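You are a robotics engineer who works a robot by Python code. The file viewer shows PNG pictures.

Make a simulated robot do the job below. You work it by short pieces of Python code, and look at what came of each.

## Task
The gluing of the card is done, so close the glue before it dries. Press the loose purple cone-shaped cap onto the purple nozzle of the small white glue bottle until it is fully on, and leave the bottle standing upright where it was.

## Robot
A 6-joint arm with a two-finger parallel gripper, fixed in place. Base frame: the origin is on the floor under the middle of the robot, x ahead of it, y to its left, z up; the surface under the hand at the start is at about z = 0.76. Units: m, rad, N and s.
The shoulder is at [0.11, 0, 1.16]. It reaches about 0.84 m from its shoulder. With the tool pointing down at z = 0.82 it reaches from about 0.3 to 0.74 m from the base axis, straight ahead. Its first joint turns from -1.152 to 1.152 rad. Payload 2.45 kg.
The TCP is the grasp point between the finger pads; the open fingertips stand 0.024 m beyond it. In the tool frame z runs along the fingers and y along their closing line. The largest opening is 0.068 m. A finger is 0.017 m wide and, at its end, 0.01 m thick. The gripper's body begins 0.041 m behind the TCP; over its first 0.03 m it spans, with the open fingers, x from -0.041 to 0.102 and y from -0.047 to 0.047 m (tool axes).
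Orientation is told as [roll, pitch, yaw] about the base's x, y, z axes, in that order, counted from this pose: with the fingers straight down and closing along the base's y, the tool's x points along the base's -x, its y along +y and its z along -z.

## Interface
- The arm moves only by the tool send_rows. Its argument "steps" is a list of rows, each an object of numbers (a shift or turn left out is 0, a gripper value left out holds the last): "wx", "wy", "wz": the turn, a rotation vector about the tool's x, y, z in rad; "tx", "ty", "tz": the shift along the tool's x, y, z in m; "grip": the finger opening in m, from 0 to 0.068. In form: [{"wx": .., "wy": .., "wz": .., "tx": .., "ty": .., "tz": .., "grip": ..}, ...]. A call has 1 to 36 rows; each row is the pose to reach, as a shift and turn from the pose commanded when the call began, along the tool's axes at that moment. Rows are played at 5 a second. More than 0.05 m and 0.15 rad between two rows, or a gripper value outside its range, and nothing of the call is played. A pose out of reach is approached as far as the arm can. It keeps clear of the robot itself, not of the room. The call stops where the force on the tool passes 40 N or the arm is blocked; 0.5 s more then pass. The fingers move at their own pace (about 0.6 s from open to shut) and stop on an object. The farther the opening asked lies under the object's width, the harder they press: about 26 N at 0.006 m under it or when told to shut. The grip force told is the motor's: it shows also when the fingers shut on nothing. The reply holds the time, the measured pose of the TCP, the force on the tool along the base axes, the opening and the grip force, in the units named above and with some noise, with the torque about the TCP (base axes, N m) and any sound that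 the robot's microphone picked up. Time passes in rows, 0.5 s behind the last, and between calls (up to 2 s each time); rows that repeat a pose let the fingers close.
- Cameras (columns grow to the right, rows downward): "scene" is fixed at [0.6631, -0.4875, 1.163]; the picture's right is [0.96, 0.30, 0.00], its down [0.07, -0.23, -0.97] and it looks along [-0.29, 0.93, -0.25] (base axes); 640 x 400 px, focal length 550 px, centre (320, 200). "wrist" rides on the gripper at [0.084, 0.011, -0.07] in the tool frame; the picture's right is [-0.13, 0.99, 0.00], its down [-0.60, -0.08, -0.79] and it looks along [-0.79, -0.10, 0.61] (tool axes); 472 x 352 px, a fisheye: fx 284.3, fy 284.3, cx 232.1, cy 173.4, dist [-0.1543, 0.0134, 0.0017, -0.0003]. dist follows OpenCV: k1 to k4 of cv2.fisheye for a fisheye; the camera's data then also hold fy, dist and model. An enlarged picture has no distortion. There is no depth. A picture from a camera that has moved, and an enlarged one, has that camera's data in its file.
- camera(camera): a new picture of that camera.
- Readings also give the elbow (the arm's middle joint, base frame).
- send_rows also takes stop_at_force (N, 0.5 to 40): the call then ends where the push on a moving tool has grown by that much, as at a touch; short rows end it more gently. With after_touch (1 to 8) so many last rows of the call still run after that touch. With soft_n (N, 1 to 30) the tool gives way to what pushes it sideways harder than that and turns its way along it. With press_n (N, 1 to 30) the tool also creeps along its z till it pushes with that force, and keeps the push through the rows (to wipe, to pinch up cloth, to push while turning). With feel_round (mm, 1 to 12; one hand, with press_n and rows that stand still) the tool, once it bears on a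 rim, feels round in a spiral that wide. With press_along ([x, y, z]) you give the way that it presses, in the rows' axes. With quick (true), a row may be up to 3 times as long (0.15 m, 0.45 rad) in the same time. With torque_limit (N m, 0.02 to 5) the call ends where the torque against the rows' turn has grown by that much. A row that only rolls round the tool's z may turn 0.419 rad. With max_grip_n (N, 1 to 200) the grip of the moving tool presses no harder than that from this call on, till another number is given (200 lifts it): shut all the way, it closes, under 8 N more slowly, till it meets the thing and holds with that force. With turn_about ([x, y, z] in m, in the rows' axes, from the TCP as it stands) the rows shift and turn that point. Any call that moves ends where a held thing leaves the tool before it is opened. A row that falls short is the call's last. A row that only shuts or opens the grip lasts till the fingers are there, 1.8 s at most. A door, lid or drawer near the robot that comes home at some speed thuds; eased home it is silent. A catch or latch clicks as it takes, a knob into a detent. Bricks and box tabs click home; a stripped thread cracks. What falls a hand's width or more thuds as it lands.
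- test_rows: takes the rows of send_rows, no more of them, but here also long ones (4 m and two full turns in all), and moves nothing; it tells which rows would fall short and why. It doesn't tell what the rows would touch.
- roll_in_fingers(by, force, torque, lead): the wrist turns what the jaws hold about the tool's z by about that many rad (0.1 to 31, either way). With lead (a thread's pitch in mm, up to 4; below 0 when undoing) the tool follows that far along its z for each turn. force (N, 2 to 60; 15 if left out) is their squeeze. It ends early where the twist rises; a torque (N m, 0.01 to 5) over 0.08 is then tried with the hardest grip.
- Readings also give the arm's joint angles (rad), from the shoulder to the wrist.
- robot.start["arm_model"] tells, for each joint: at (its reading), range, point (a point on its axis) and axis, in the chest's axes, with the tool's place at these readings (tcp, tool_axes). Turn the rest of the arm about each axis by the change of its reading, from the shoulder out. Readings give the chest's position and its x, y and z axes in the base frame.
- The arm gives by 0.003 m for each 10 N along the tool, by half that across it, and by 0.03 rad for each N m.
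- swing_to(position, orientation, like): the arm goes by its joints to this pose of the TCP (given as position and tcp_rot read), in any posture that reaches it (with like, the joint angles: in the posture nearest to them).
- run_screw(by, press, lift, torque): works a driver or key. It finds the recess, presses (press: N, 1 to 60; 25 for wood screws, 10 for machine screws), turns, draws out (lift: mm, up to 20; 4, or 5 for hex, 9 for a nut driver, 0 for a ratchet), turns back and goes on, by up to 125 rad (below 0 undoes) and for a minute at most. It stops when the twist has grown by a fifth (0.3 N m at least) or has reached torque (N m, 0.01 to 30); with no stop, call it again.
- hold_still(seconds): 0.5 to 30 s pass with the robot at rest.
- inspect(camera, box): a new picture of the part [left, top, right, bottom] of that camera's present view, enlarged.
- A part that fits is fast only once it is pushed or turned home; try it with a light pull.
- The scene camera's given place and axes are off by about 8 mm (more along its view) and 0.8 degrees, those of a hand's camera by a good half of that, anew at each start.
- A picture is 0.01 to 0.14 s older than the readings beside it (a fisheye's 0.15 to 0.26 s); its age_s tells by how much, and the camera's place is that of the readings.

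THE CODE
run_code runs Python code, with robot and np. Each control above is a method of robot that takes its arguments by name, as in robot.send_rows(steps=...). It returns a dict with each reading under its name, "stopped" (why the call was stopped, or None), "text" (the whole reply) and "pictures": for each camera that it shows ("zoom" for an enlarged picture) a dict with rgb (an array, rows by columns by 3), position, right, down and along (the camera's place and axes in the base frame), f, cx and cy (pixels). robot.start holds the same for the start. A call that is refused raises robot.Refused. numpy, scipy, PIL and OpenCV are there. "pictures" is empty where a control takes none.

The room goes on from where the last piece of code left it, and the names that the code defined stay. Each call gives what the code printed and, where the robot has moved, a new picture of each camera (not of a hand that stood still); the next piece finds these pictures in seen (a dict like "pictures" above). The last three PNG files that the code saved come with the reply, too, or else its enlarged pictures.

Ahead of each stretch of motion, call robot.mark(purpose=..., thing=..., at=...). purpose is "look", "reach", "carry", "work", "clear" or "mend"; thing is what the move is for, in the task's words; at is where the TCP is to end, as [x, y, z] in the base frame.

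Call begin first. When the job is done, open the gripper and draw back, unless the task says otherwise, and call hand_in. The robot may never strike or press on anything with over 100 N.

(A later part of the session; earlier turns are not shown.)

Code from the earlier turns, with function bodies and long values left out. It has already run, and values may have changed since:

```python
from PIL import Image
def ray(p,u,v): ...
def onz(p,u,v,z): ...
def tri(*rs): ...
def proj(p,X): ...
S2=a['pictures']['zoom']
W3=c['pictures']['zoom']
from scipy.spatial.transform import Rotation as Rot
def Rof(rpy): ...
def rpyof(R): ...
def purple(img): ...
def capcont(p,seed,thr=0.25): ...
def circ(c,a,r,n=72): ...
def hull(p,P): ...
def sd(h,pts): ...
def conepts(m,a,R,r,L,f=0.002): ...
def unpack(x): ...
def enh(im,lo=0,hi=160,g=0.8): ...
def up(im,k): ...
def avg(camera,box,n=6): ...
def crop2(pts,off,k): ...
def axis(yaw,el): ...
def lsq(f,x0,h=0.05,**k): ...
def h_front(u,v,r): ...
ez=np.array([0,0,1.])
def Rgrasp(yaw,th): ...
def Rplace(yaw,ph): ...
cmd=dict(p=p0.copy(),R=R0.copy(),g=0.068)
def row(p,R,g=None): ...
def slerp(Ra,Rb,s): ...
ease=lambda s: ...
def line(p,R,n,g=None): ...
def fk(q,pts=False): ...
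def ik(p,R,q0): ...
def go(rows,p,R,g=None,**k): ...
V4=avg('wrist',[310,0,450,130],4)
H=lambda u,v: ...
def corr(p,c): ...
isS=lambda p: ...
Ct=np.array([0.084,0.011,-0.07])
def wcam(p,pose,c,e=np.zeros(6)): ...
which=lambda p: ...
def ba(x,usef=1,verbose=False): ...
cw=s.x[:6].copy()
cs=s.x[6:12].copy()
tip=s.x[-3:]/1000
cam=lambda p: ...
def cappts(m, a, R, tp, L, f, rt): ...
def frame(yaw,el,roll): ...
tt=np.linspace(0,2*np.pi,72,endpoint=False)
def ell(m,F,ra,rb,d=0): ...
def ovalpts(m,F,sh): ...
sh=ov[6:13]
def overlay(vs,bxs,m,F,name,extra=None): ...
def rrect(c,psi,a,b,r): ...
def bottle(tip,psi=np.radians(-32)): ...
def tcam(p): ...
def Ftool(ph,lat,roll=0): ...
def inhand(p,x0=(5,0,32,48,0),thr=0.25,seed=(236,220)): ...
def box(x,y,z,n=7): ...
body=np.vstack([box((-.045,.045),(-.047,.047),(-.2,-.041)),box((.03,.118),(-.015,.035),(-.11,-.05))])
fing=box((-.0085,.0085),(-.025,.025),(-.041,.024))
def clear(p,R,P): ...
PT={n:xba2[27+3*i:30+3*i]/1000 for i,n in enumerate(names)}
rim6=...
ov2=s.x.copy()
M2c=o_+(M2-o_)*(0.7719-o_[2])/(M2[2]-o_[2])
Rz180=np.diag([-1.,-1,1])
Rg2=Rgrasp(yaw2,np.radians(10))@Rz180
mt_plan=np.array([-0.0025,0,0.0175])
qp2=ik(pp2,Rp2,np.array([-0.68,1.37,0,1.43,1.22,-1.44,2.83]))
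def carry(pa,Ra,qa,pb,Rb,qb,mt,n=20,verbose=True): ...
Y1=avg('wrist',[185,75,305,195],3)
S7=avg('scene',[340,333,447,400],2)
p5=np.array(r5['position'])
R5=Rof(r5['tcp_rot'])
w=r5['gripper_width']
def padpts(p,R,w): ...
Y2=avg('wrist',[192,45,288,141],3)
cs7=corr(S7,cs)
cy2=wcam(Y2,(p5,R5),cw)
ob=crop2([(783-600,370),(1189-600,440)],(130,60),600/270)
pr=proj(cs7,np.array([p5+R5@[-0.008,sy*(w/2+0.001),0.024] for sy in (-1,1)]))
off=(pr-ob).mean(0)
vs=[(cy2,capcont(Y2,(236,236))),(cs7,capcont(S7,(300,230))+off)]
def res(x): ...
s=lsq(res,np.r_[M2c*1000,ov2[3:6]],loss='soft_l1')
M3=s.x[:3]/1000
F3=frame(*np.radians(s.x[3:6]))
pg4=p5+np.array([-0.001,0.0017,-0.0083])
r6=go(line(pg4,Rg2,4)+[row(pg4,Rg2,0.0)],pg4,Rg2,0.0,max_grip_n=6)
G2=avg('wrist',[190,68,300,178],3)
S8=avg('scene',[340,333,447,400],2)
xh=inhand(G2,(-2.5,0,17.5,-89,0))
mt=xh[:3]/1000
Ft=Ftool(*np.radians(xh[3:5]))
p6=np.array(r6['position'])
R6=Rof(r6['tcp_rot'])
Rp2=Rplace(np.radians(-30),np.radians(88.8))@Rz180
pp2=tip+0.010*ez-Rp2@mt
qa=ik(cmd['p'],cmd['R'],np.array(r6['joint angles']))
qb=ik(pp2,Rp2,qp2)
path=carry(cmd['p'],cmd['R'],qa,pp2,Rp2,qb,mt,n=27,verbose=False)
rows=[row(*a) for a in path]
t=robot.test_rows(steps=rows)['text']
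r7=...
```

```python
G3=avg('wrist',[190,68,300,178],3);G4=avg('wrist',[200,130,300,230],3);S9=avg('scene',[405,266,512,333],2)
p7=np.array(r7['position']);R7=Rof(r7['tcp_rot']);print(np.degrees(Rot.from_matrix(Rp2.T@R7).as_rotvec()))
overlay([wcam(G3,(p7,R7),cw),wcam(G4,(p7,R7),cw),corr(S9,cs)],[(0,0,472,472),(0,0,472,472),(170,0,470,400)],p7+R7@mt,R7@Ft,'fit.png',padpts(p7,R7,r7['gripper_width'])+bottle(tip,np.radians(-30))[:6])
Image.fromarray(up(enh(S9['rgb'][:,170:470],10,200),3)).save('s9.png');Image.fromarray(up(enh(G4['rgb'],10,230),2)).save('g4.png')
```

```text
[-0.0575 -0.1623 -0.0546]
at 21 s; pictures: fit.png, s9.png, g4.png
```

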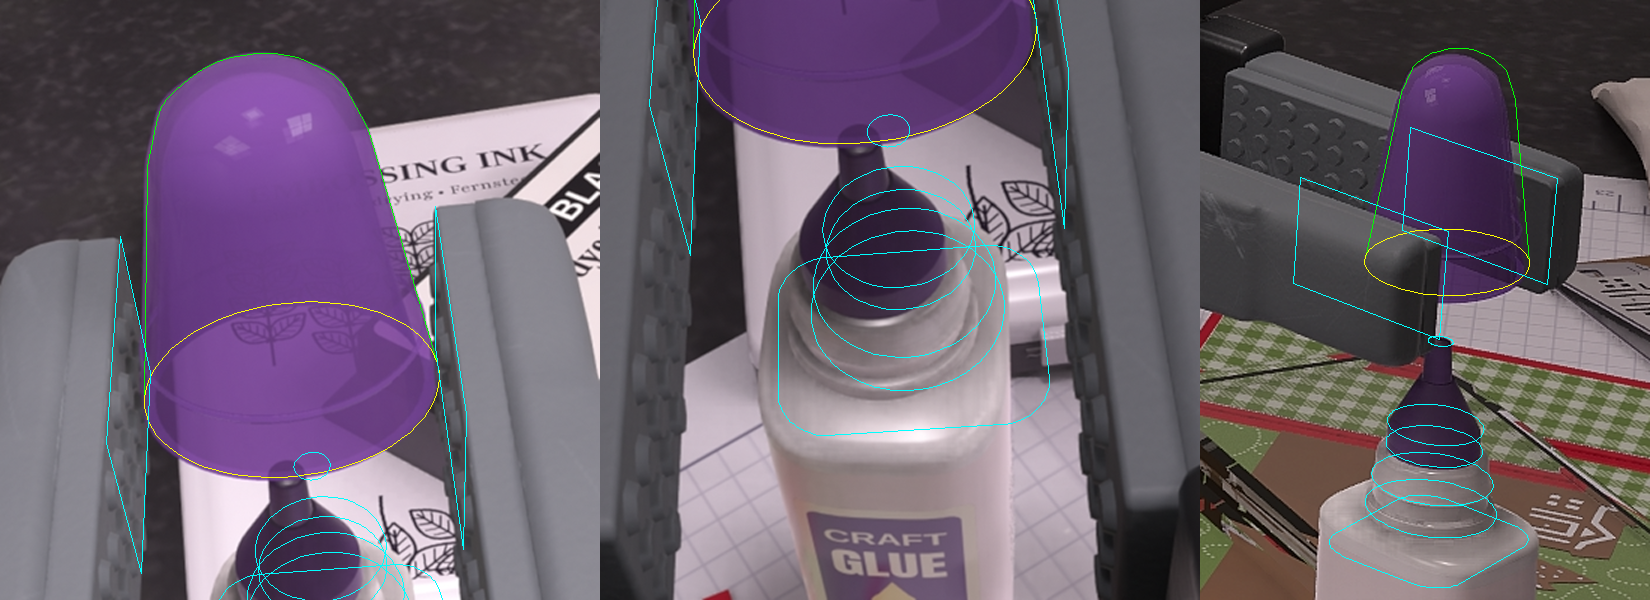

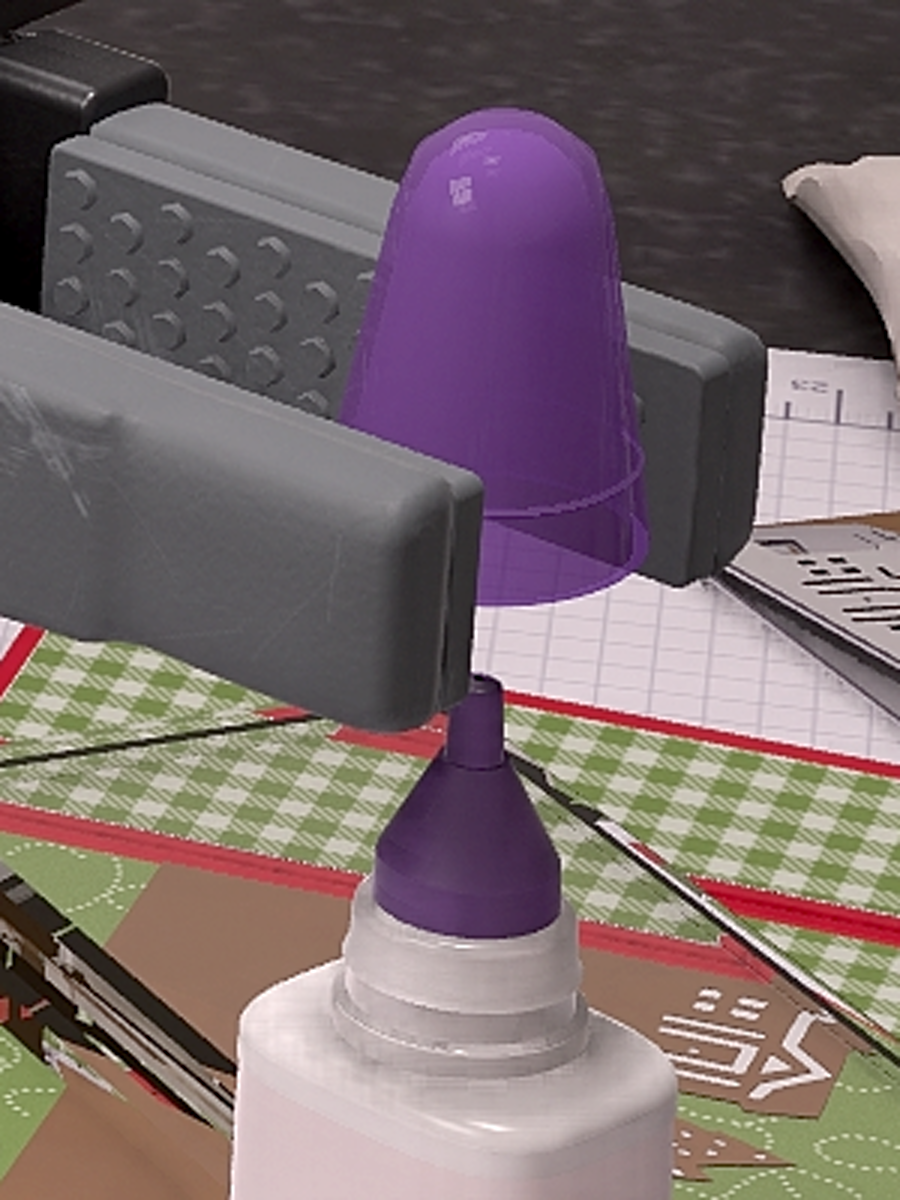

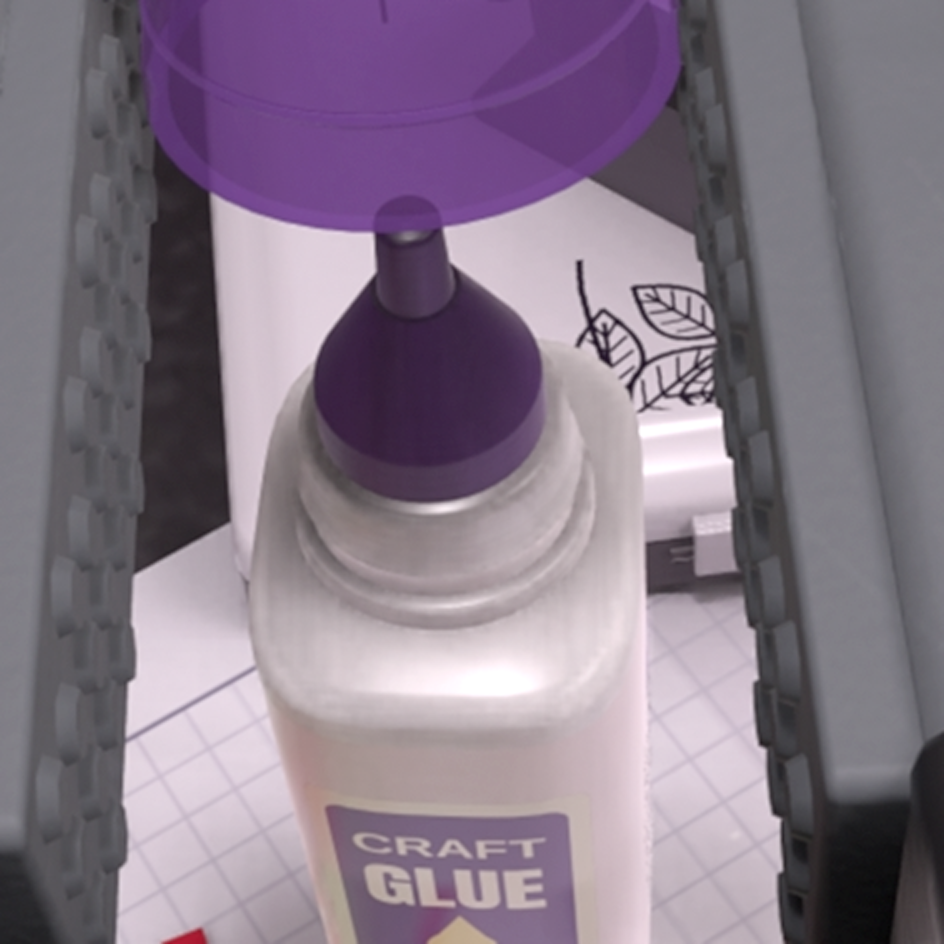

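```python
cg3=wcam(G3,(p7,R7),cw);cg4=wcam(G4,(p7,R7),cw);cs9=corr(S9,cs)
c9=capcont(S9,(340,100),0.28);c9=c9[(c9[:,1]<135)|(c9[:,0]>335)];c3=capcont(G3,(236,220),0.28);c3=c3[(c3[:,1]<378)&~((c3[:,1]>355)&(c3[:,0]>200)&(c3[:,0]<255))]
tS=proj(cs9,tri(ray(cam(S2),*crop2([(398,71)],(230,35),4)[0]),ray(cam(W3),215,387))[0])[0];tS=crop2([(479,681)],(170,0),3)[0]
tW=np.array(H(408,218))
bW=crop2([(319,425),(335,463),(375,491),(432,501),(490,487),(528,455),(545,410)],(0,0),2)
bS=crop2([(373,897),(385,917),(420,932),(465,938),(510,935),(545,921),(559,903)],(170,0),3)
def res(x):
    m=p7+R7@x[:3]/1000;F=R7@Ftool(*np.radians(x[3:6]));P=ovalpts(m,F,sh*np.r_[[x[12]/100]*6,1]);T=x[6:9]/1000;o=x[9:11];base=circ(T-ez*x[11]/1000,ez,0.0066)
    return np.concatenate([0.3*(sd(hull(cg3,P),c3[::4])-0.5),0.5*(sd(hull(cs9,P),c9[::3]+o)-0.5),proj(cg4,T)[0]-tW,proj(cs9,T)[0]-tS-o,sd(hull(cg4,base),bW),sd(hull(cs9,base),bS+o),o/5,[(x[12]-100)/2]])
s=lsq(res,np.r_[xh,0,tip*1000,0,0,16,100],loss='soft_l1');print(s.x,np.std(s.fun))
mt2=s.x[:3]/1000;Ft2=Ftool(*np.radians(s.x[3:6]));tip2=s.x[6:9]/1000;m7=p7+R7@mt2;a7=R7@Ft2[:,2];o9=s.x[9:11].copy()
print('mouth',m7,'axis',a7,'tip',tip2,'tip-mouth',tip2-m7,'tool',R7.T@(tip2-m7))
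cs9o=dict(cs9,cx=cs9['cx']-o9[0],cy=cs9['cy']-o9[1])
overlay([cg3,cg4,cs9o],[(0,0,472,472),(0,0,472,472),(170,0,470,400)],m7,R7@Ft2,'fit.png',padpts(p7,R7,r7['gripper_width'])+bottle(tip2)[:5]+[rrect(tip2-0.030*ez,np.radians(-30),0.0265,0.0245,0.006)])
```

```text
[ -2.9809  -0.1817  15.5096 -87.9369   0.5018  -1.2054 633.9713 192.3021
 865.5451   2.1622  -8.3824  16.2042 100.5361] 0.4276161793102651
mouth [0.6337 0.1913 0.8768] axis [ 0.0057 -0.0146 -0.9999] tip [0.634  0.1923 0.8655] tip-mouth [ 0.0002  0.001  -0.0112] tool [-0.0112 -0.001  -0.    ]
at 21 s; pictures: fit.png
```

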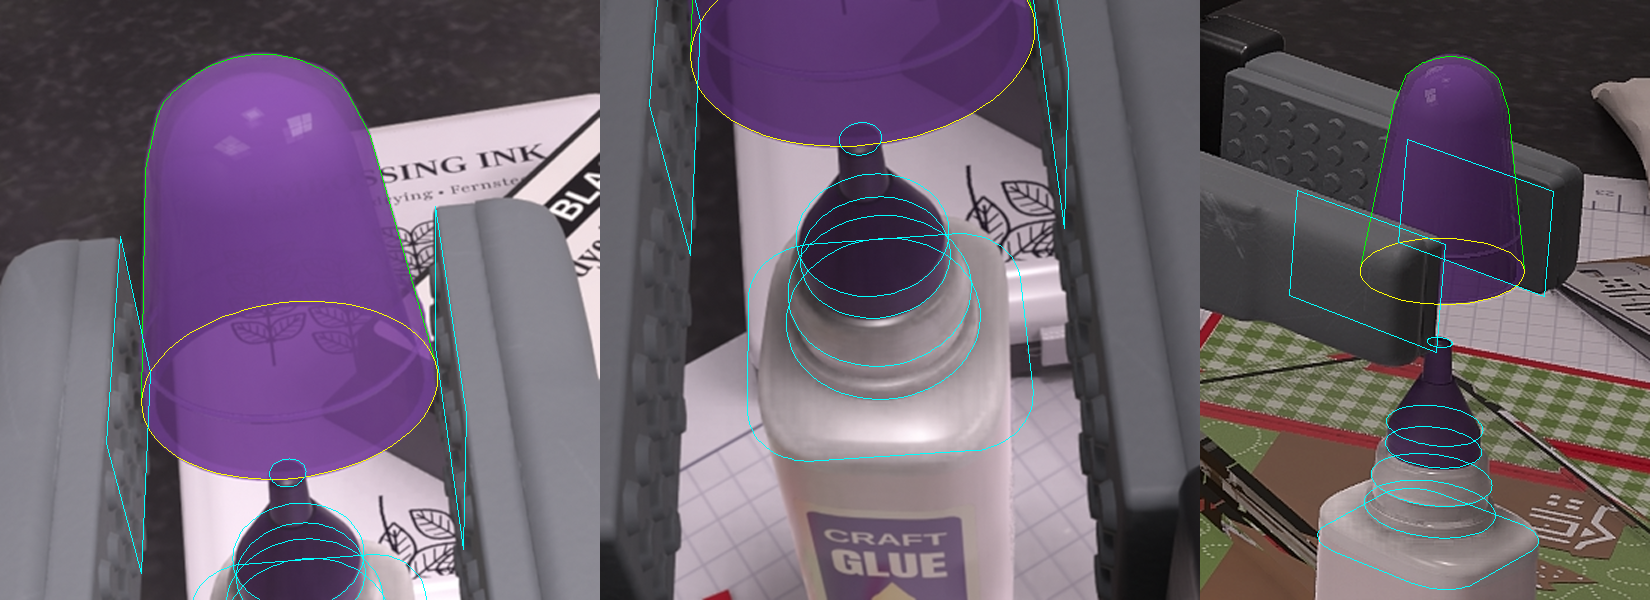

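```python
def sup(c,psi,a,b,n):
    P=np.stack([np.sign(np.cos(tt))*np.abs(np.cos(tt))**(2/n)*b/2,np.sign(np.sin(tt))*np.abs(np.sin(tt))**(2/n)*a/2,0*tt],1)
    return c+P@Rot.from_euler('z',psi).as_matrix().T
sil=[(cg4,tip2,crop2([(248,610),(256,500),(275,420),(640,420),(645,520),(647,700),(647,900),(270,750),(298,900)],(0,0),2)),
     (cs9o,tip2,crop2([(237,1040),(230,1190),(678,1100),(674,1190)],(170,0),3)),
     (cam(W3),tip,np.array([(162,290),(163,200),(166,150),(270,290),(269,200),(267,140)],float)),
     (cam(V4),tip,crop2([(1290-944,515),(1200-944,608),(1340-944,462),(1370-944,638),(1280-944,690),(1440-944,598)],(0,0),2))]
def res(x): return np.concatenate([sd(hull(p,np.vstack([sup(T-ez*d,np.radians(x[0]),x[1]/1000,x[2]/1000,x[3]) for d in (0.029,0.085)])),c) for p,T,c in sil])
s=lsq(res,[-30,23.5,26.5,4]);print(s.x,s.fun);bx=s.x.copy()
overlay([cg4,cs9o],[(0,0,472,472),(170,200,470,400)],None,None,'fit.png',[sup(tip2-ez*d,np.radians(bx[0]),bx[1]/1000,bx[2]/1000,bx[3]) for d in (0.031,)])
```

```text
[-36.7845  23.4448  27.5174   3.9346] [ 1.3616 -1.4674 -0.2107  0.8201  0.9514  1.0309  1.9055 -1.1897 -6.4411
  0.5297  0.8951 -0.3523 -0.9953  2.2156  0.1998 -3.0005  2.8058  1.9211
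  2.5254  0.9371  0.7183 -2.9655  1.2597  1.5713 -1.8018]
at 21 s; pictures: fit.png
```

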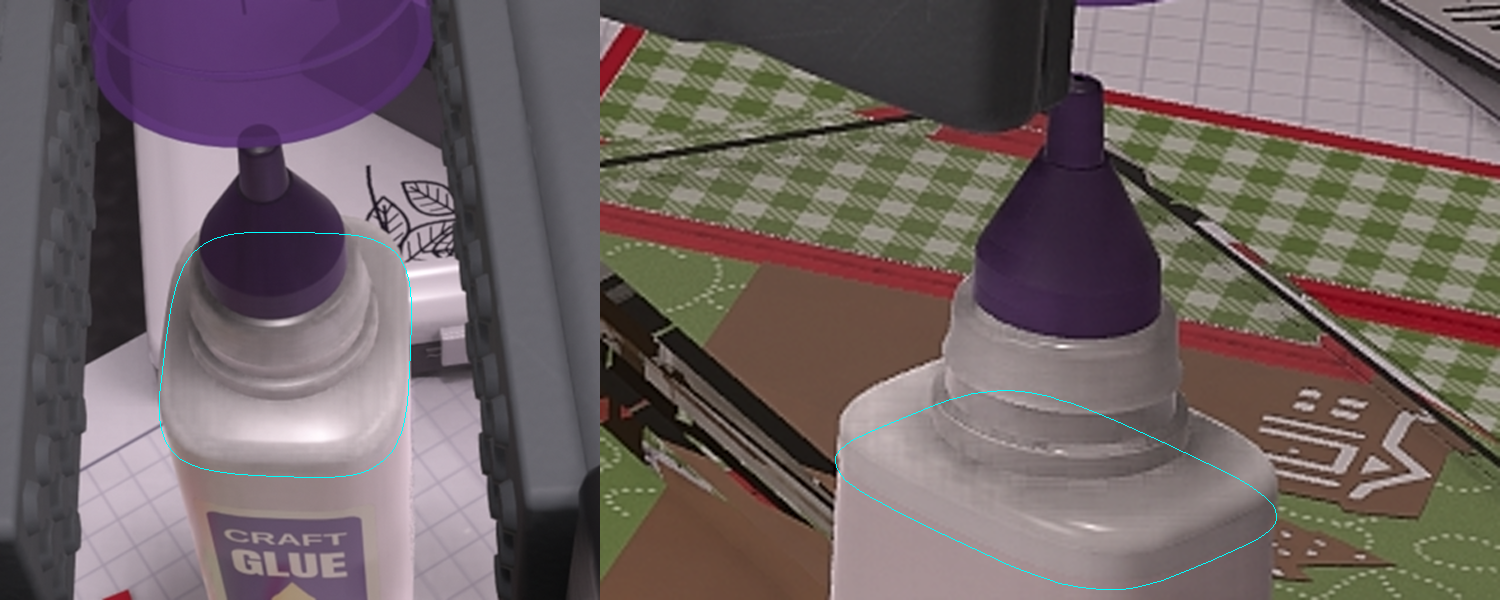

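```python
cmd['p']=p7.copy()
ac=cmd['R']@Ft2[:,2];Rfix=Rot.from_rotvec(0.7*np.cross(ac,-ez)).as_matrix()
Rp3=Rot.from_euler('z',np.radians(-5)).as_matrix()@Rfix@cmd['R']
ma=cmd['p']+cmd['R']@mt2;mb=tip2-0.012*ez;pp3=mb-Rp3@mt2;n=8;rows=[]
for i in range(1,n+1):
    s_=i/n;Ri=slerp(cmd['R'],Rp3,ease(s_/0.7));mi=ma+(mb-ma)*np.array([ease(s_/0.5),ease(s_/0.5),ease(s_)]);rows.append(row(mi-Ri@mt2,Ri))
robot.mark(purpose='carry',thing='purple cone-shaped cap',at=pp3.tolist())
r8=go(rows,pp3,Rp3)
G5=avg('wrist',[185,68,305,188],3);S10=avg('scene',[405,275,512,342],2)
p8=np.array(r8['position']);R8=Rof(r8['tcp_rot']);print(p8+R8@mt2-tip2)
def scam(p): q=corr(p,cs);return dict(q,cx=q['cx']-o9[0],cy=q['cy']-o9[1])
overlay([wcam(G5,(p8,R8),cw),scam(S10)],[(0,0,472,472),(170,0,470,400)],p8+R8@mt2,R8@Ft2,'fit.png',bottle(tip2)[:5])
Image.fromarray(up(enh(S10['rgb'][40:340,170:470],10,200),3)).save('s9.png');Image.fromarray(up(enh(G5['rgb'],10,230),2)).save('g4.png')
```

```text
t: 23.3
position: [0.6219, 0.1975, 0.8571]
tcp_rot: [-0.167, 1.541, 2.365]
contact_force: [-0.4, 0.0, -0.7]
torque: [-0.04, -0.01, -0.02]
gripper_width: 0.0247
grip_force: 4.6
joint angles: [-0.688, 1.452, 0.0, 1.306, 1.328, -1.442, 2.773]
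elbow: [0.3553, 0.2024, 1.1682]
joints allow a turn about the tool's z of: [0.175, -5.76]
chest position: [0.1109, -0.0003, 1.1599]
chest axes: [[1.0, 0.0, 0.0], [0.0, 1.0, 0.0], [0.0, 0.0, 1.0]]
cmd [0.6212 0.201  0.857 ] [-0.1923  1.5387  2.3385]
[ 0.0007 -0.0035 -0.0119]
at 23 s; pictures: scene, wrist, fit.png, s9.png, g4.png
```

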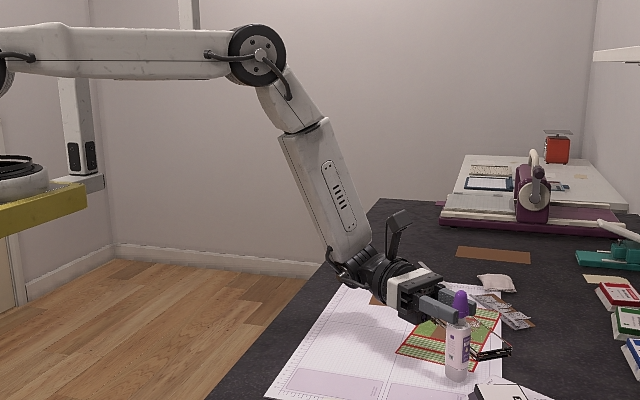

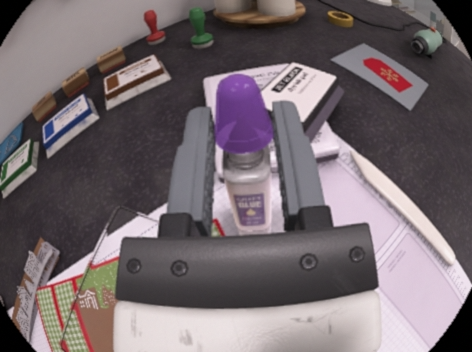

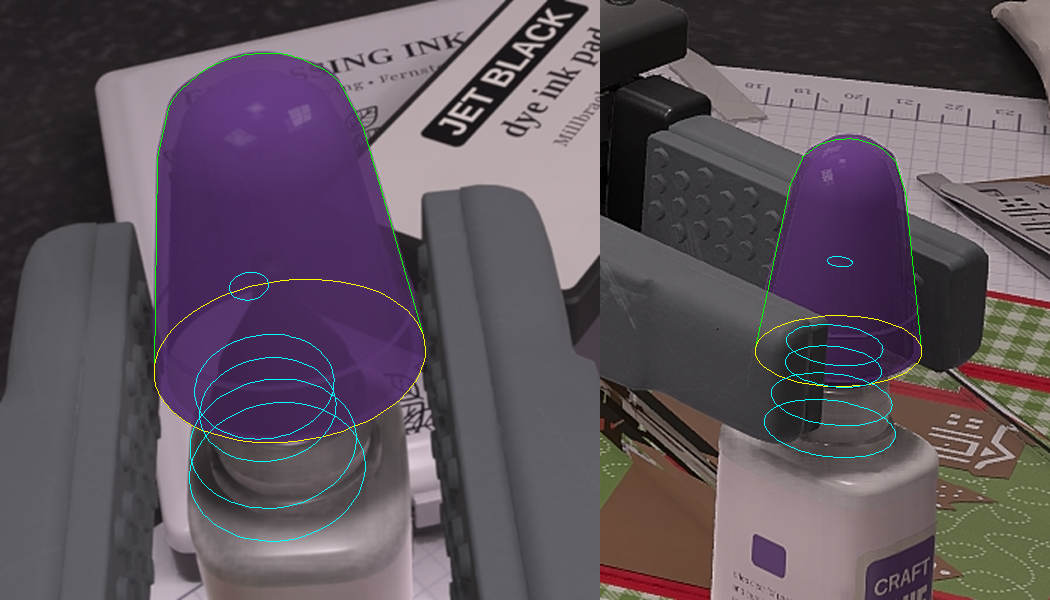

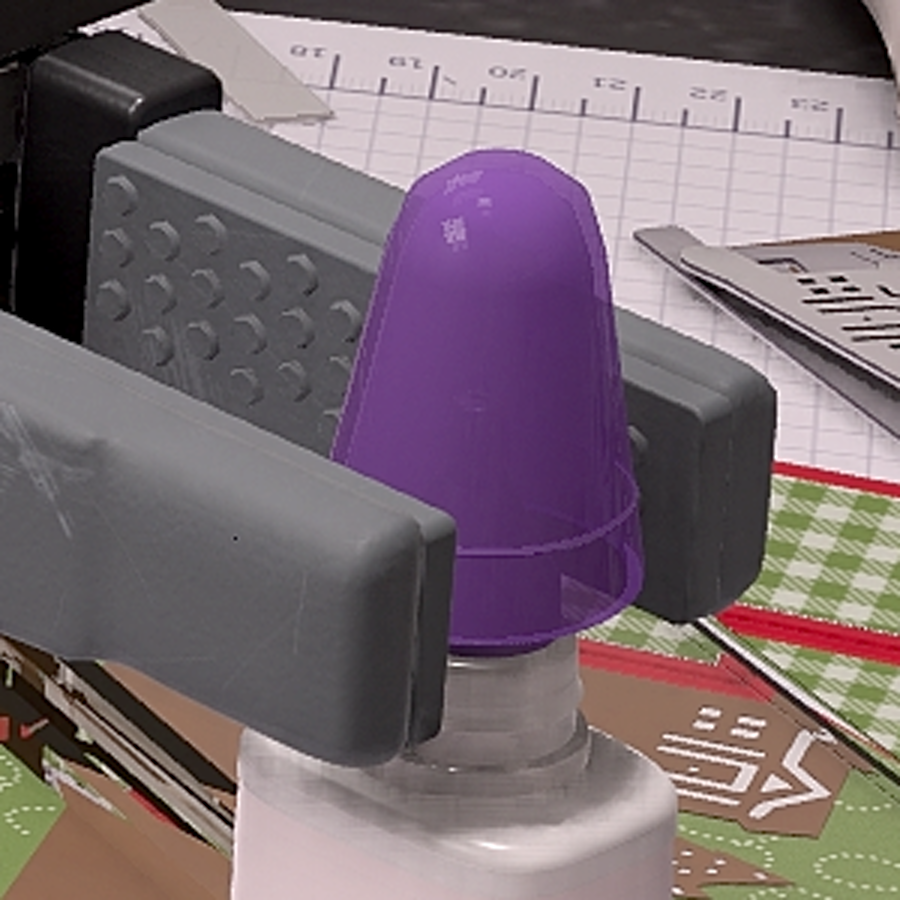

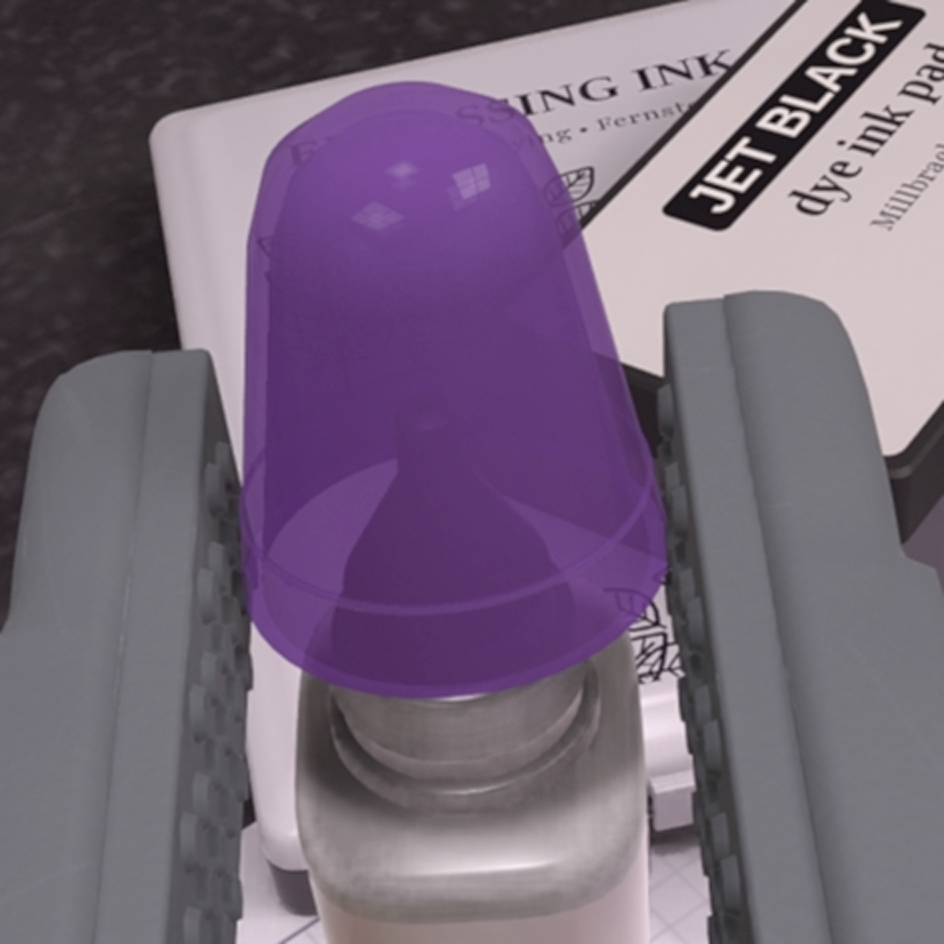

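```python
pc,Rc=cmd['p'],cmd['R']
cg5=wcam(G5,(pc,Rc),cw);cs10=corr(S10,cs)
print('cam-based tcp',G5['position']-Rc@Ct,'prev',G3['position']-R7@Ct,p7)
c10=capcont(S10,(330,150),0.28);c10=c10[(c10[:,1]<180)|(c10[:,0]>360)]
tS10=(tS-[S9['cx'],S9['cy']])*S10['f']/S9['f']+[S10['cx'],S10['cy']];bS10=(bS-[S9['cx'],S9['cy']])*S10['f']/S9['f']+[S10['cx'],S10['cy']]
def nozzle(T): return np.vstack([circ(T-ez*0.0053,ez,0.0021),circ(T-ez*0.0128,ez,0.0065),circ(T-ez*0.0162,ez,0.0066)])
silW=crop2([(378,500),(355,541),(343,585),(500,491),(533,525),(554,565)],(0,0),2)
ringW=crop2([(333,733),(360,778),(410,804),(465,810),(525,798),(575,762),(599,715)],(0,0),2)
ringW0=crop2([(298,535),(325,580),(380,618),(440,628),(510,612),(570,565),(596,500)],(0,0),2)
s0=lsq(lambda x:sd(hull(cg4,circ(tip2-ez*x[0]/1000,ez,x[1]/1000)),ringW0),[25.5,9]);print('ring',s0.x,s0.fun)
def res(x):
    T=x[:3]/1000;o=x[3:5];P=ovalpts(pc+Rc@mt2,Rc@Ft2,sh)
    return np.concatenate([0.5*(sd(hull(cs10,P),c10[::3]+o)-0.5),proj(cs10,T)[0]-tS10-o,sd(hull(cs10,circ(T-ez*0.0162,ez,0.0066)),bS10+o),sd(hull(cg5,nozzle(T)),silW),sd(hull(cg5,circ(T-ez*s0.x[0]/1000,ez,s0.x[1]/1000)),ringW)])
s=lsq(res,np.r_[tip2*1000,o9],loss='soft_l1');print(s.x,np.std(s.fun))
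tip3=s.x[:3]/1000;d=tip3-(pc+Rc@mt2);print('tip-mouth',d,'lateral',d@Rc[:,1],'forward',d[:2]@Rc[:2,2]);o10=s.x[3:5].copy()
overlay([cg5,dict(cs10,cx=cs10['cx']-o10[0],cy=cs10['cy']-o10[1])],[(0,0,472,472),(170,40,470,340)],pc+Rc@mt2,Rc@Ft2,'fit.png',bottle(tip3)[:5])
```

```text
cam-based tcp [0.6201 0.1993 0.8556] prev [0.6188 0.1985 0.8795] [0.6203 0.1989 0.8801]
ring [25.666   8.8828] [-0.0543  0.6539 -0.354  -0.4764  0.1001  0.5024 -0.4013]
[633.1285 193.2277 867.3289  -1.2922 -19.0225] 6.78909494204355
tip-mouth [-0.0008  0.0009  0.0138] lateral -0.00035925152242462737 forward -0.0012206040662075706
at 23 s; pictures: fit.png
```

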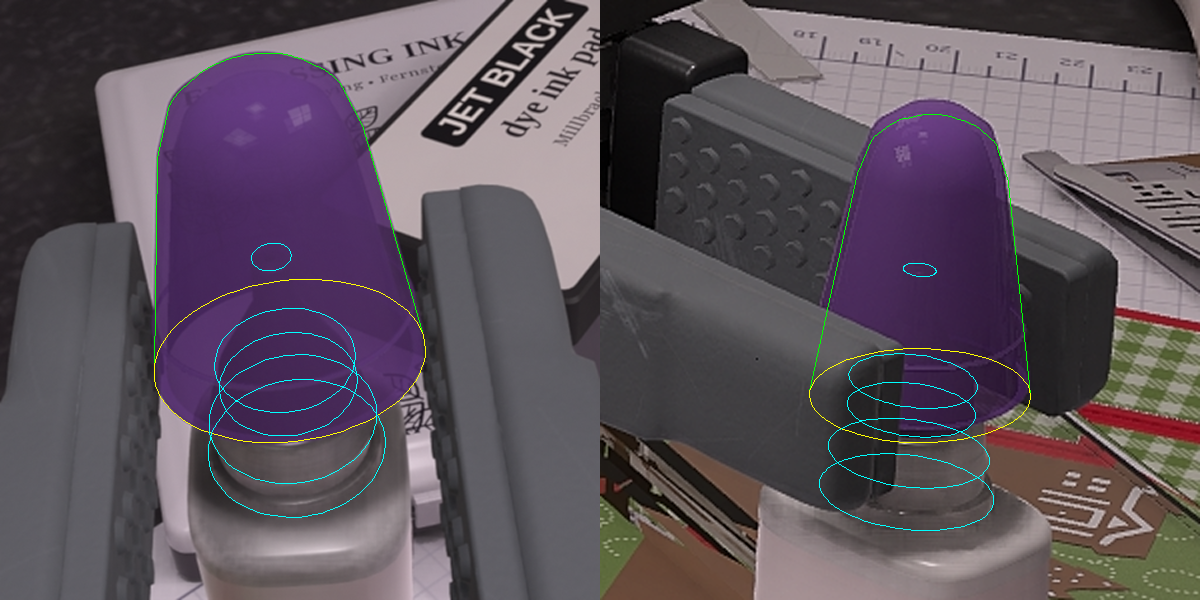

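```python
out10=crop2([(335,440),(360,335),(385,235),(402,197),(440,163),(500,149),(555,160),(592,195),(607,240),(620,350),(633,450)],(170,40),3)
rim10=crop2([(455,649),(500,648),(560,639),(610,620),(636,598),(644,575)],(170,40),3)
def res(x):
    T=x[:3]/1000;o=x[3:5];P=ovalpts(pc+Rc@mt2,Rc@Ft2,sh)
    return np.concatenate([sd(hull(cs10,P),out10+o),sd(hull(cs10,P),rim10+o),proj(cs10,T)[0]-tS10-o,sd(hull(cs10,circ(T-ez*0.0162,ez,0.0066)),bS10+o),sd(hull(cg5,nozzle(T)),silW),sd(hull(cg5,circ(T-ez*s0.x[0]/1000,ez,s0.x[1]/1000)),ringW)])
s=lsq(res,np.r_[tip2*1000,o9],loss='soft_l1');print(s.x,np.std(s.fun))
tip3=s.x[:3]/1000;d=tip3-(pc+Rc@mt2);print('tip-mouth',d,'lateral',d[:2]@Rc[:2,1],'forward',d[:2]@Rc[:2,2]);o10=s.x[3:5].copy()
overlay([cg5,dict(cs10,cx=cs10['cx']-o10[0],cy=cs10['cy']-o10[1])],[(0,0,472,472),(170,40,470,340)],pc+Rc@mt2,Rc@Ft2,'fit.png',bottle(tip3)[:5])
```

```text
[633.6403 192.9135 866.4526  -0.2222 -13.6948] 1.3481523429471438
tip-mouth [-0.0003  0.0006  0.0129] lateral -0.00031090580819124444 forward -0.0006214649348544894
at 23 s; pictures: fit.png
```

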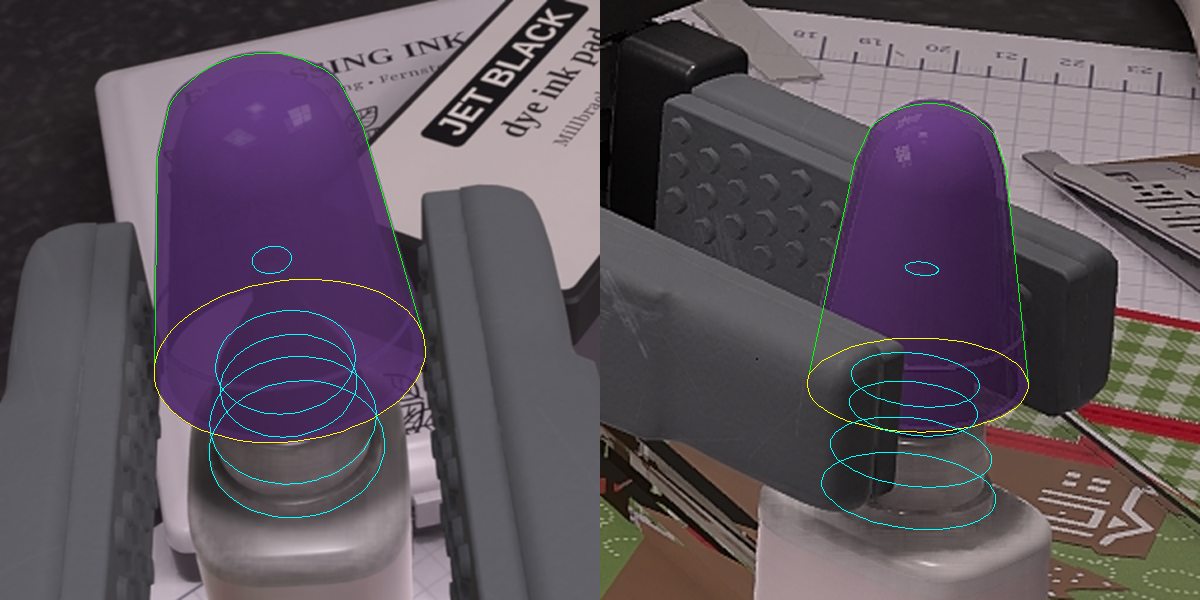

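```python
pp4=cmd['p']+np.array([-0.0002,0.0005,-0.0145]);n=12
rows=[row(cmd['p']+(pp4-cmd['p'])*np.array([min(1,i/2),min(1,i/2),i/n]),cmd['R']) for i in range(1,n+1)]
robot.mark(purpose='work',thing='purple cone-shaped cap',at=pp4.tolist())
r9=go(rows,pp4,Rp3,stop_at_force=4)
def look():
    g=avg('wrist',[185,68,305,188],3);s_=avg('scene',[405,285,512,352],2);b=avg('scene',[360,290,536,400],1)
    Image.fromarray(up(enh(s_['rgb'][30:330,170:470],10,200),3)).save('s9.png');Image.fromarray(up(enh(g['rgb'],10,230),2)).save('g4.png');Image.fromarray(up(enh(b['rgb'][:,200:500],10,220),2)).save('b.png')
    return g,s_,b
G6,S11,B11=look()
```

```text
t: 25.9
position: [0.6211, 0.199, 0.8448]
tcp_rot: [-0.254, 1.544, 2.279]
contact_force: [0.3, -0.4, 3.7]
torque: [-0.05, -0.05, 0.0]
gripper_width: 0.0247
grip_force: 5.6
joint angles: [-0.689, 1.492, 0.0, 1.265, 1.328, -1.445, 2.777]
elbow: [0.3538, 0.2012, 1.1562]
joints allow a turn about the tool's z of: [0.175, -5.76]
chest position: [0.1108, -0.0003, 1.1599]
chest axes: [[1.0, 0.0, 0.0001], [0.0, 1.0, 0.0], [-0.0001, 0.0, 1.0]]
cmd [0.621  0.2015 0.8425] [-0.1923  1.5387  2.3385]
at 26 s; pictures: scene, wrist, s9.png, g4.png, b.png
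```

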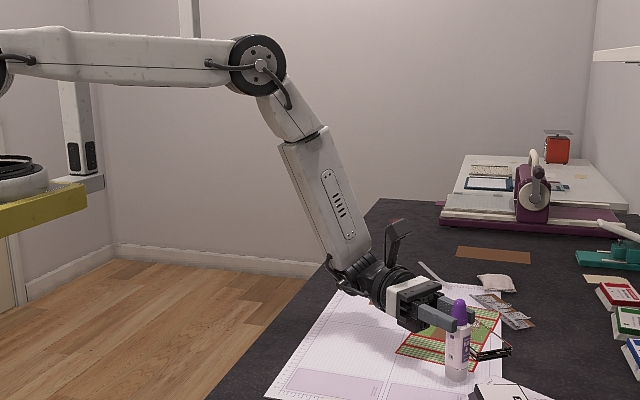

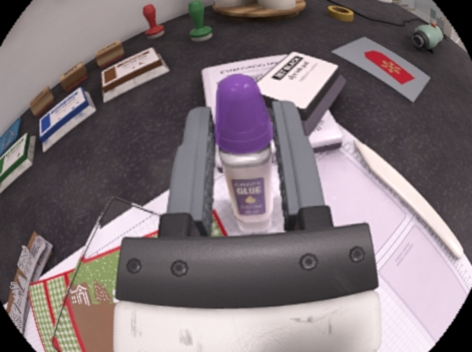

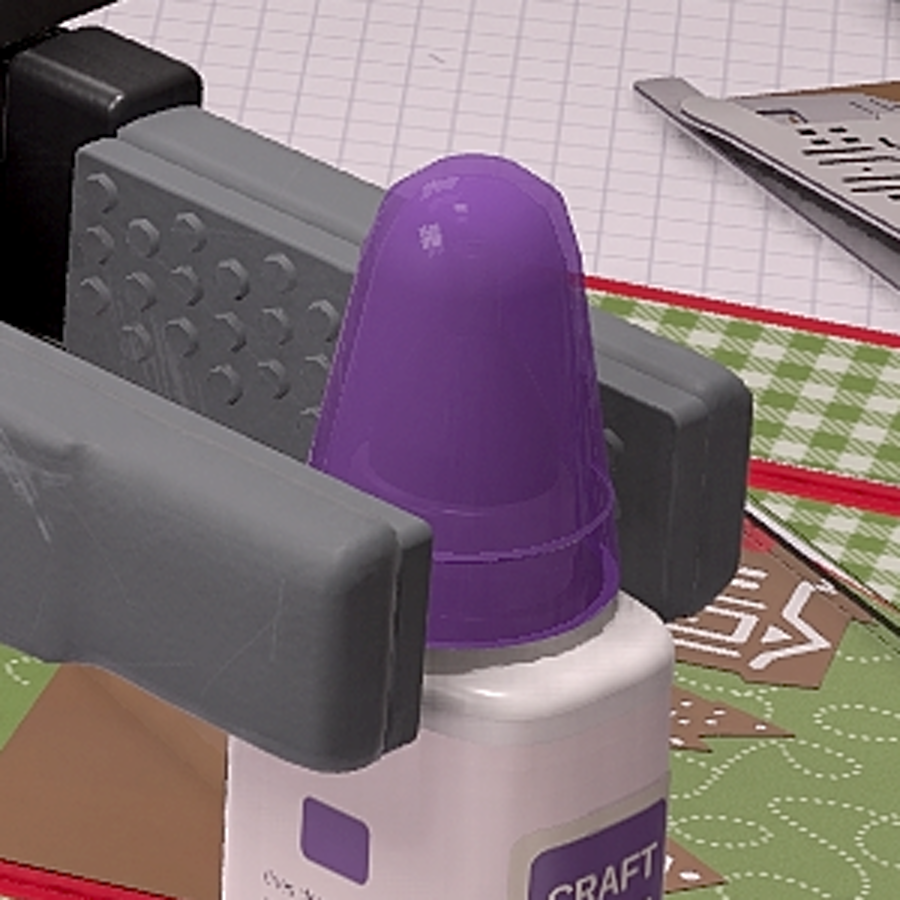

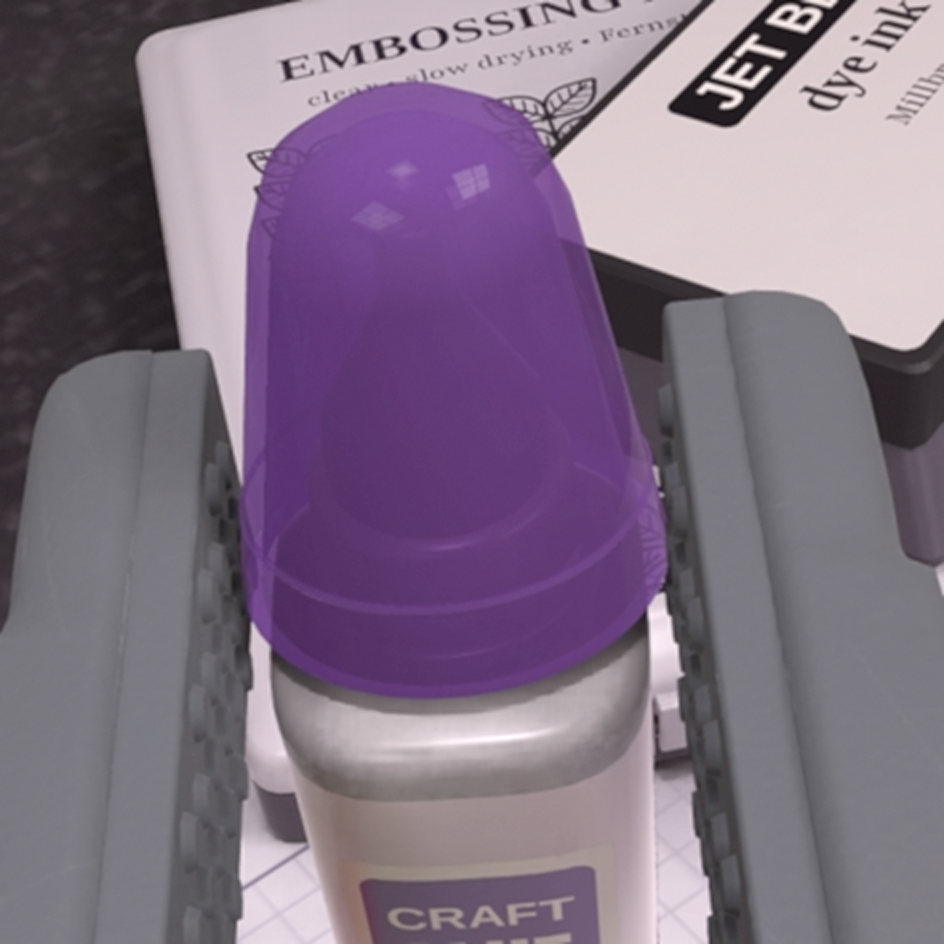

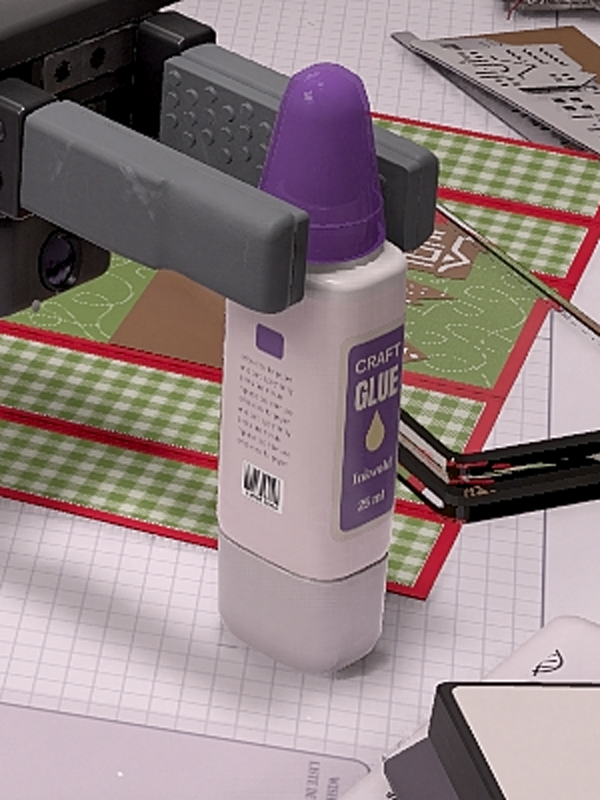

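```python
pp5=cmd['p']+np.array([0.0003,-0.0002,-0.005]);n=9
rows=[row(cmd['p'],cmd['R'],0.0)]+[row(cmd['p']+(pp5-cmd['p'])*i/n,cmd['R'],0.0) for i in range(1,n+1)]
robot.mark(purpose='work',thing='purple cone-shaped cap',at=(pp4-0.001*ez).tolist())
r10=go(rows,pp5,Rp3,stop_at_force=15,max_grip_n=22)
G7,S12,B12=look()
```

```text
t: 28.1
position: [0.6209, 0.1997, 0.8429]
tcp_rot: [-0.509, 1.551, 2.02]
contact_force: [-1.2, -0.9, 13.9]
torque: [-0.13, -0.18, -0.05]
gripper_width: 0.0243
grip_force: 20.2
joint angles: [-0.689, 1.506, 0.0, 1.244, 1.328, -1.454, 2.772]
elbow: [0.3554, 0.202, 1.1534]
joints allow a turn about the tool's z of: [0.175, -5.76]
chest position: [0.1106, -0.0004, 1.1599]
chest axes: [[1.0, 0.0, 0.0002], [0.0, 1.0, 0.0001], [-0.0002, -0.0001, 1.0]]
heard: snap
cmd [0.6213 0.2013 0.8375] [-0.1923  1.5387  2.3385]
at 28 s; pictures: scene, wrist, s9.png, g4.png, b.png
```

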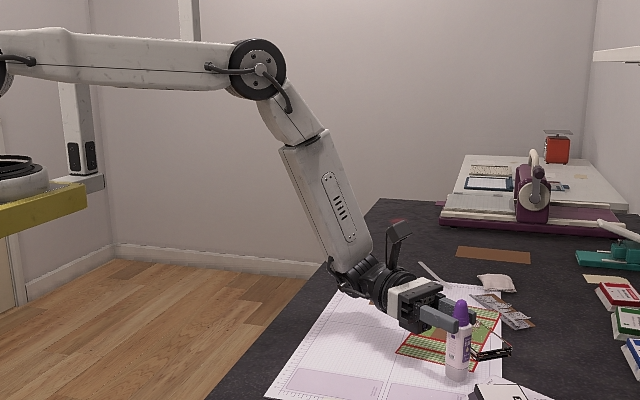

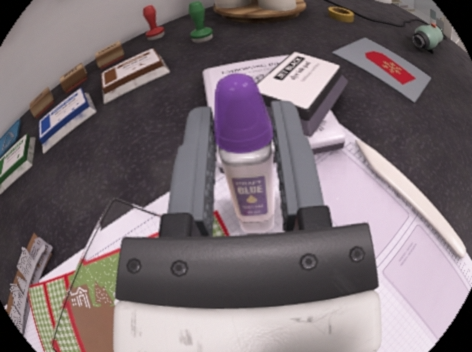

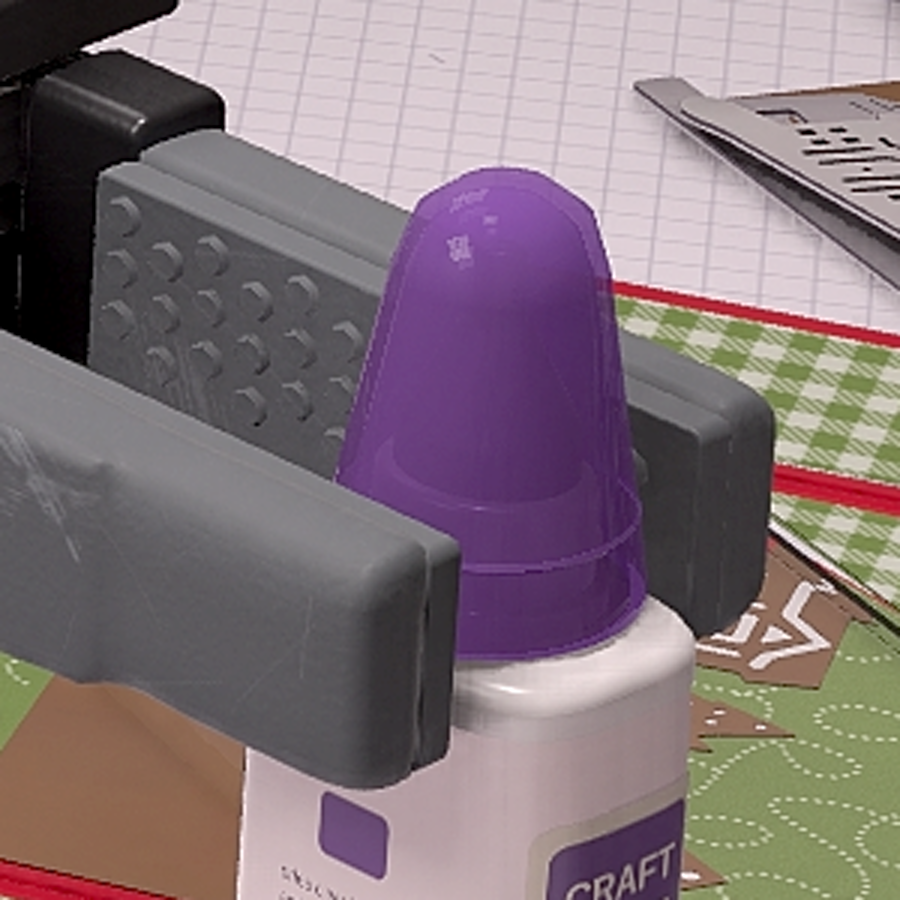

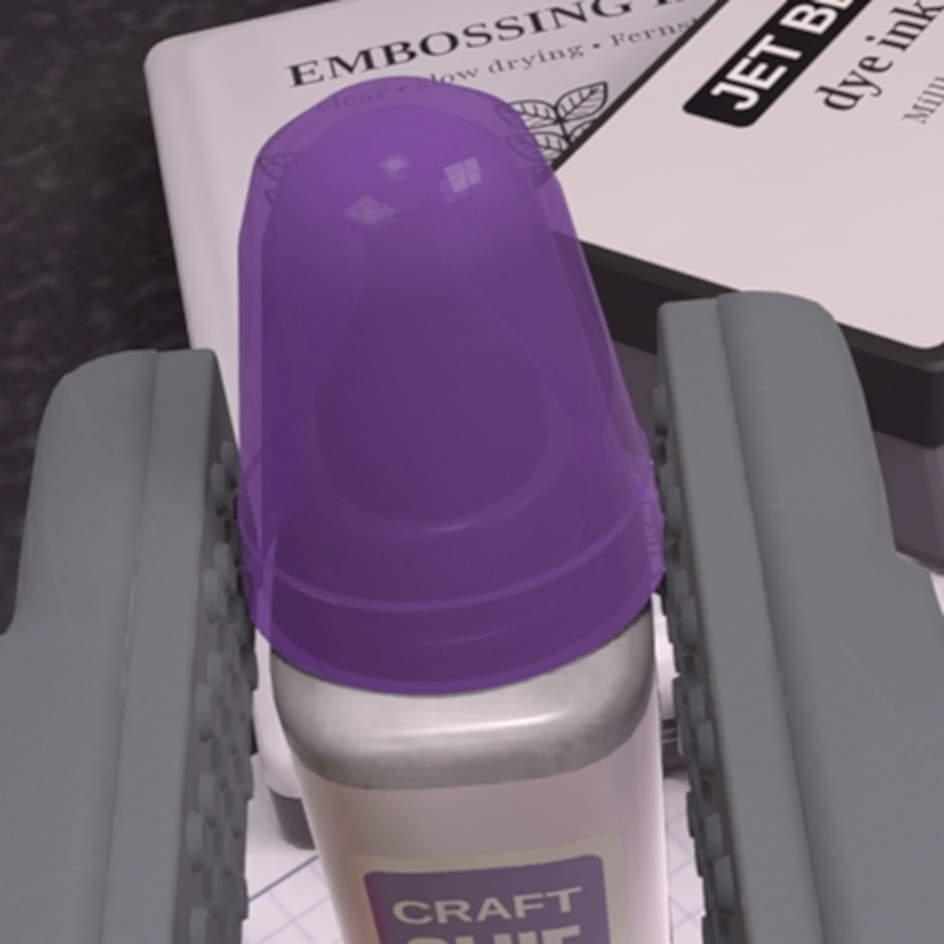

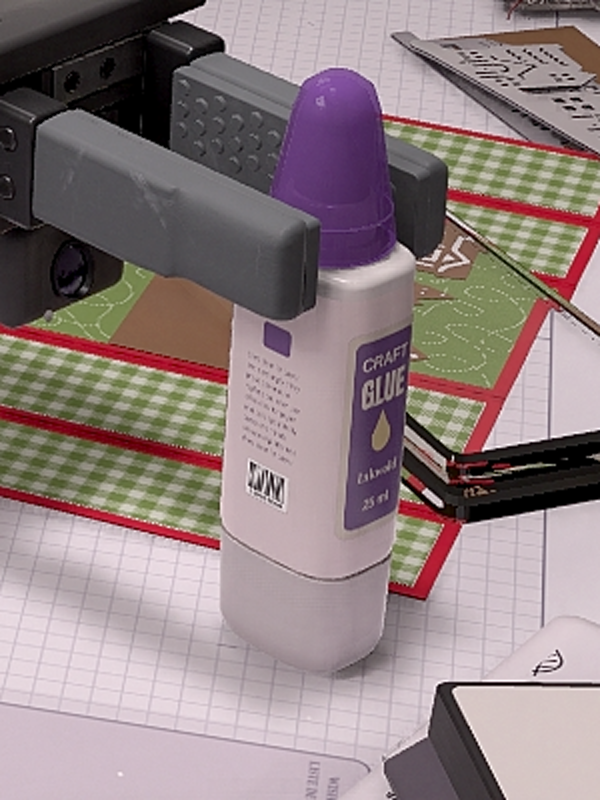

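```python
pp6=cmd['p']+np.array([0,0,0.010])
robot.mark(purpose='work',thing='purple cone-shaped cap',at=pp6.tolist())
r11=go(line(pp6,Rp3,6),pp6,Rp3)
G8,S13,B13=look()
Image.fromarray(np.hstack([up(enh(b['rgb'][:,280:440],10,220),2) for b in (B11,B12,B13)])).save('b.png')
```

```text
t: 29.6
position: [0.6205, 0.1989, 0.8457]
tcp_rot: [-0.105, 1.54, 2.425]
contact_force: [-0.6, 1.1, 0.6]
torque: [-0.01, 0.02, 0.0]
gripper_width: 0.0243
grip_force: 20.5
joint angles: [-0.689, 1.482, 0.0, 1.274, 1.332, -1.442, 2.772]
elbow: [0.3562, 0.2018, 1.1569]
joints allow a turn about the tool's z of: [0.175, -5.76]
chest position: [0.1109, -0.0003, 1.1599]
chest axes: [[1.0, 0.0, 0.0], [0.0, 1.0, 0.0], [0.0, 0.0, 1.0]]
cmd [0.6213 0.2013 0.8475] [-0.1923  1.5387  2.3385]
at 30 s; pictures: scene, wrist, s9.png, g4.png, b.png
```

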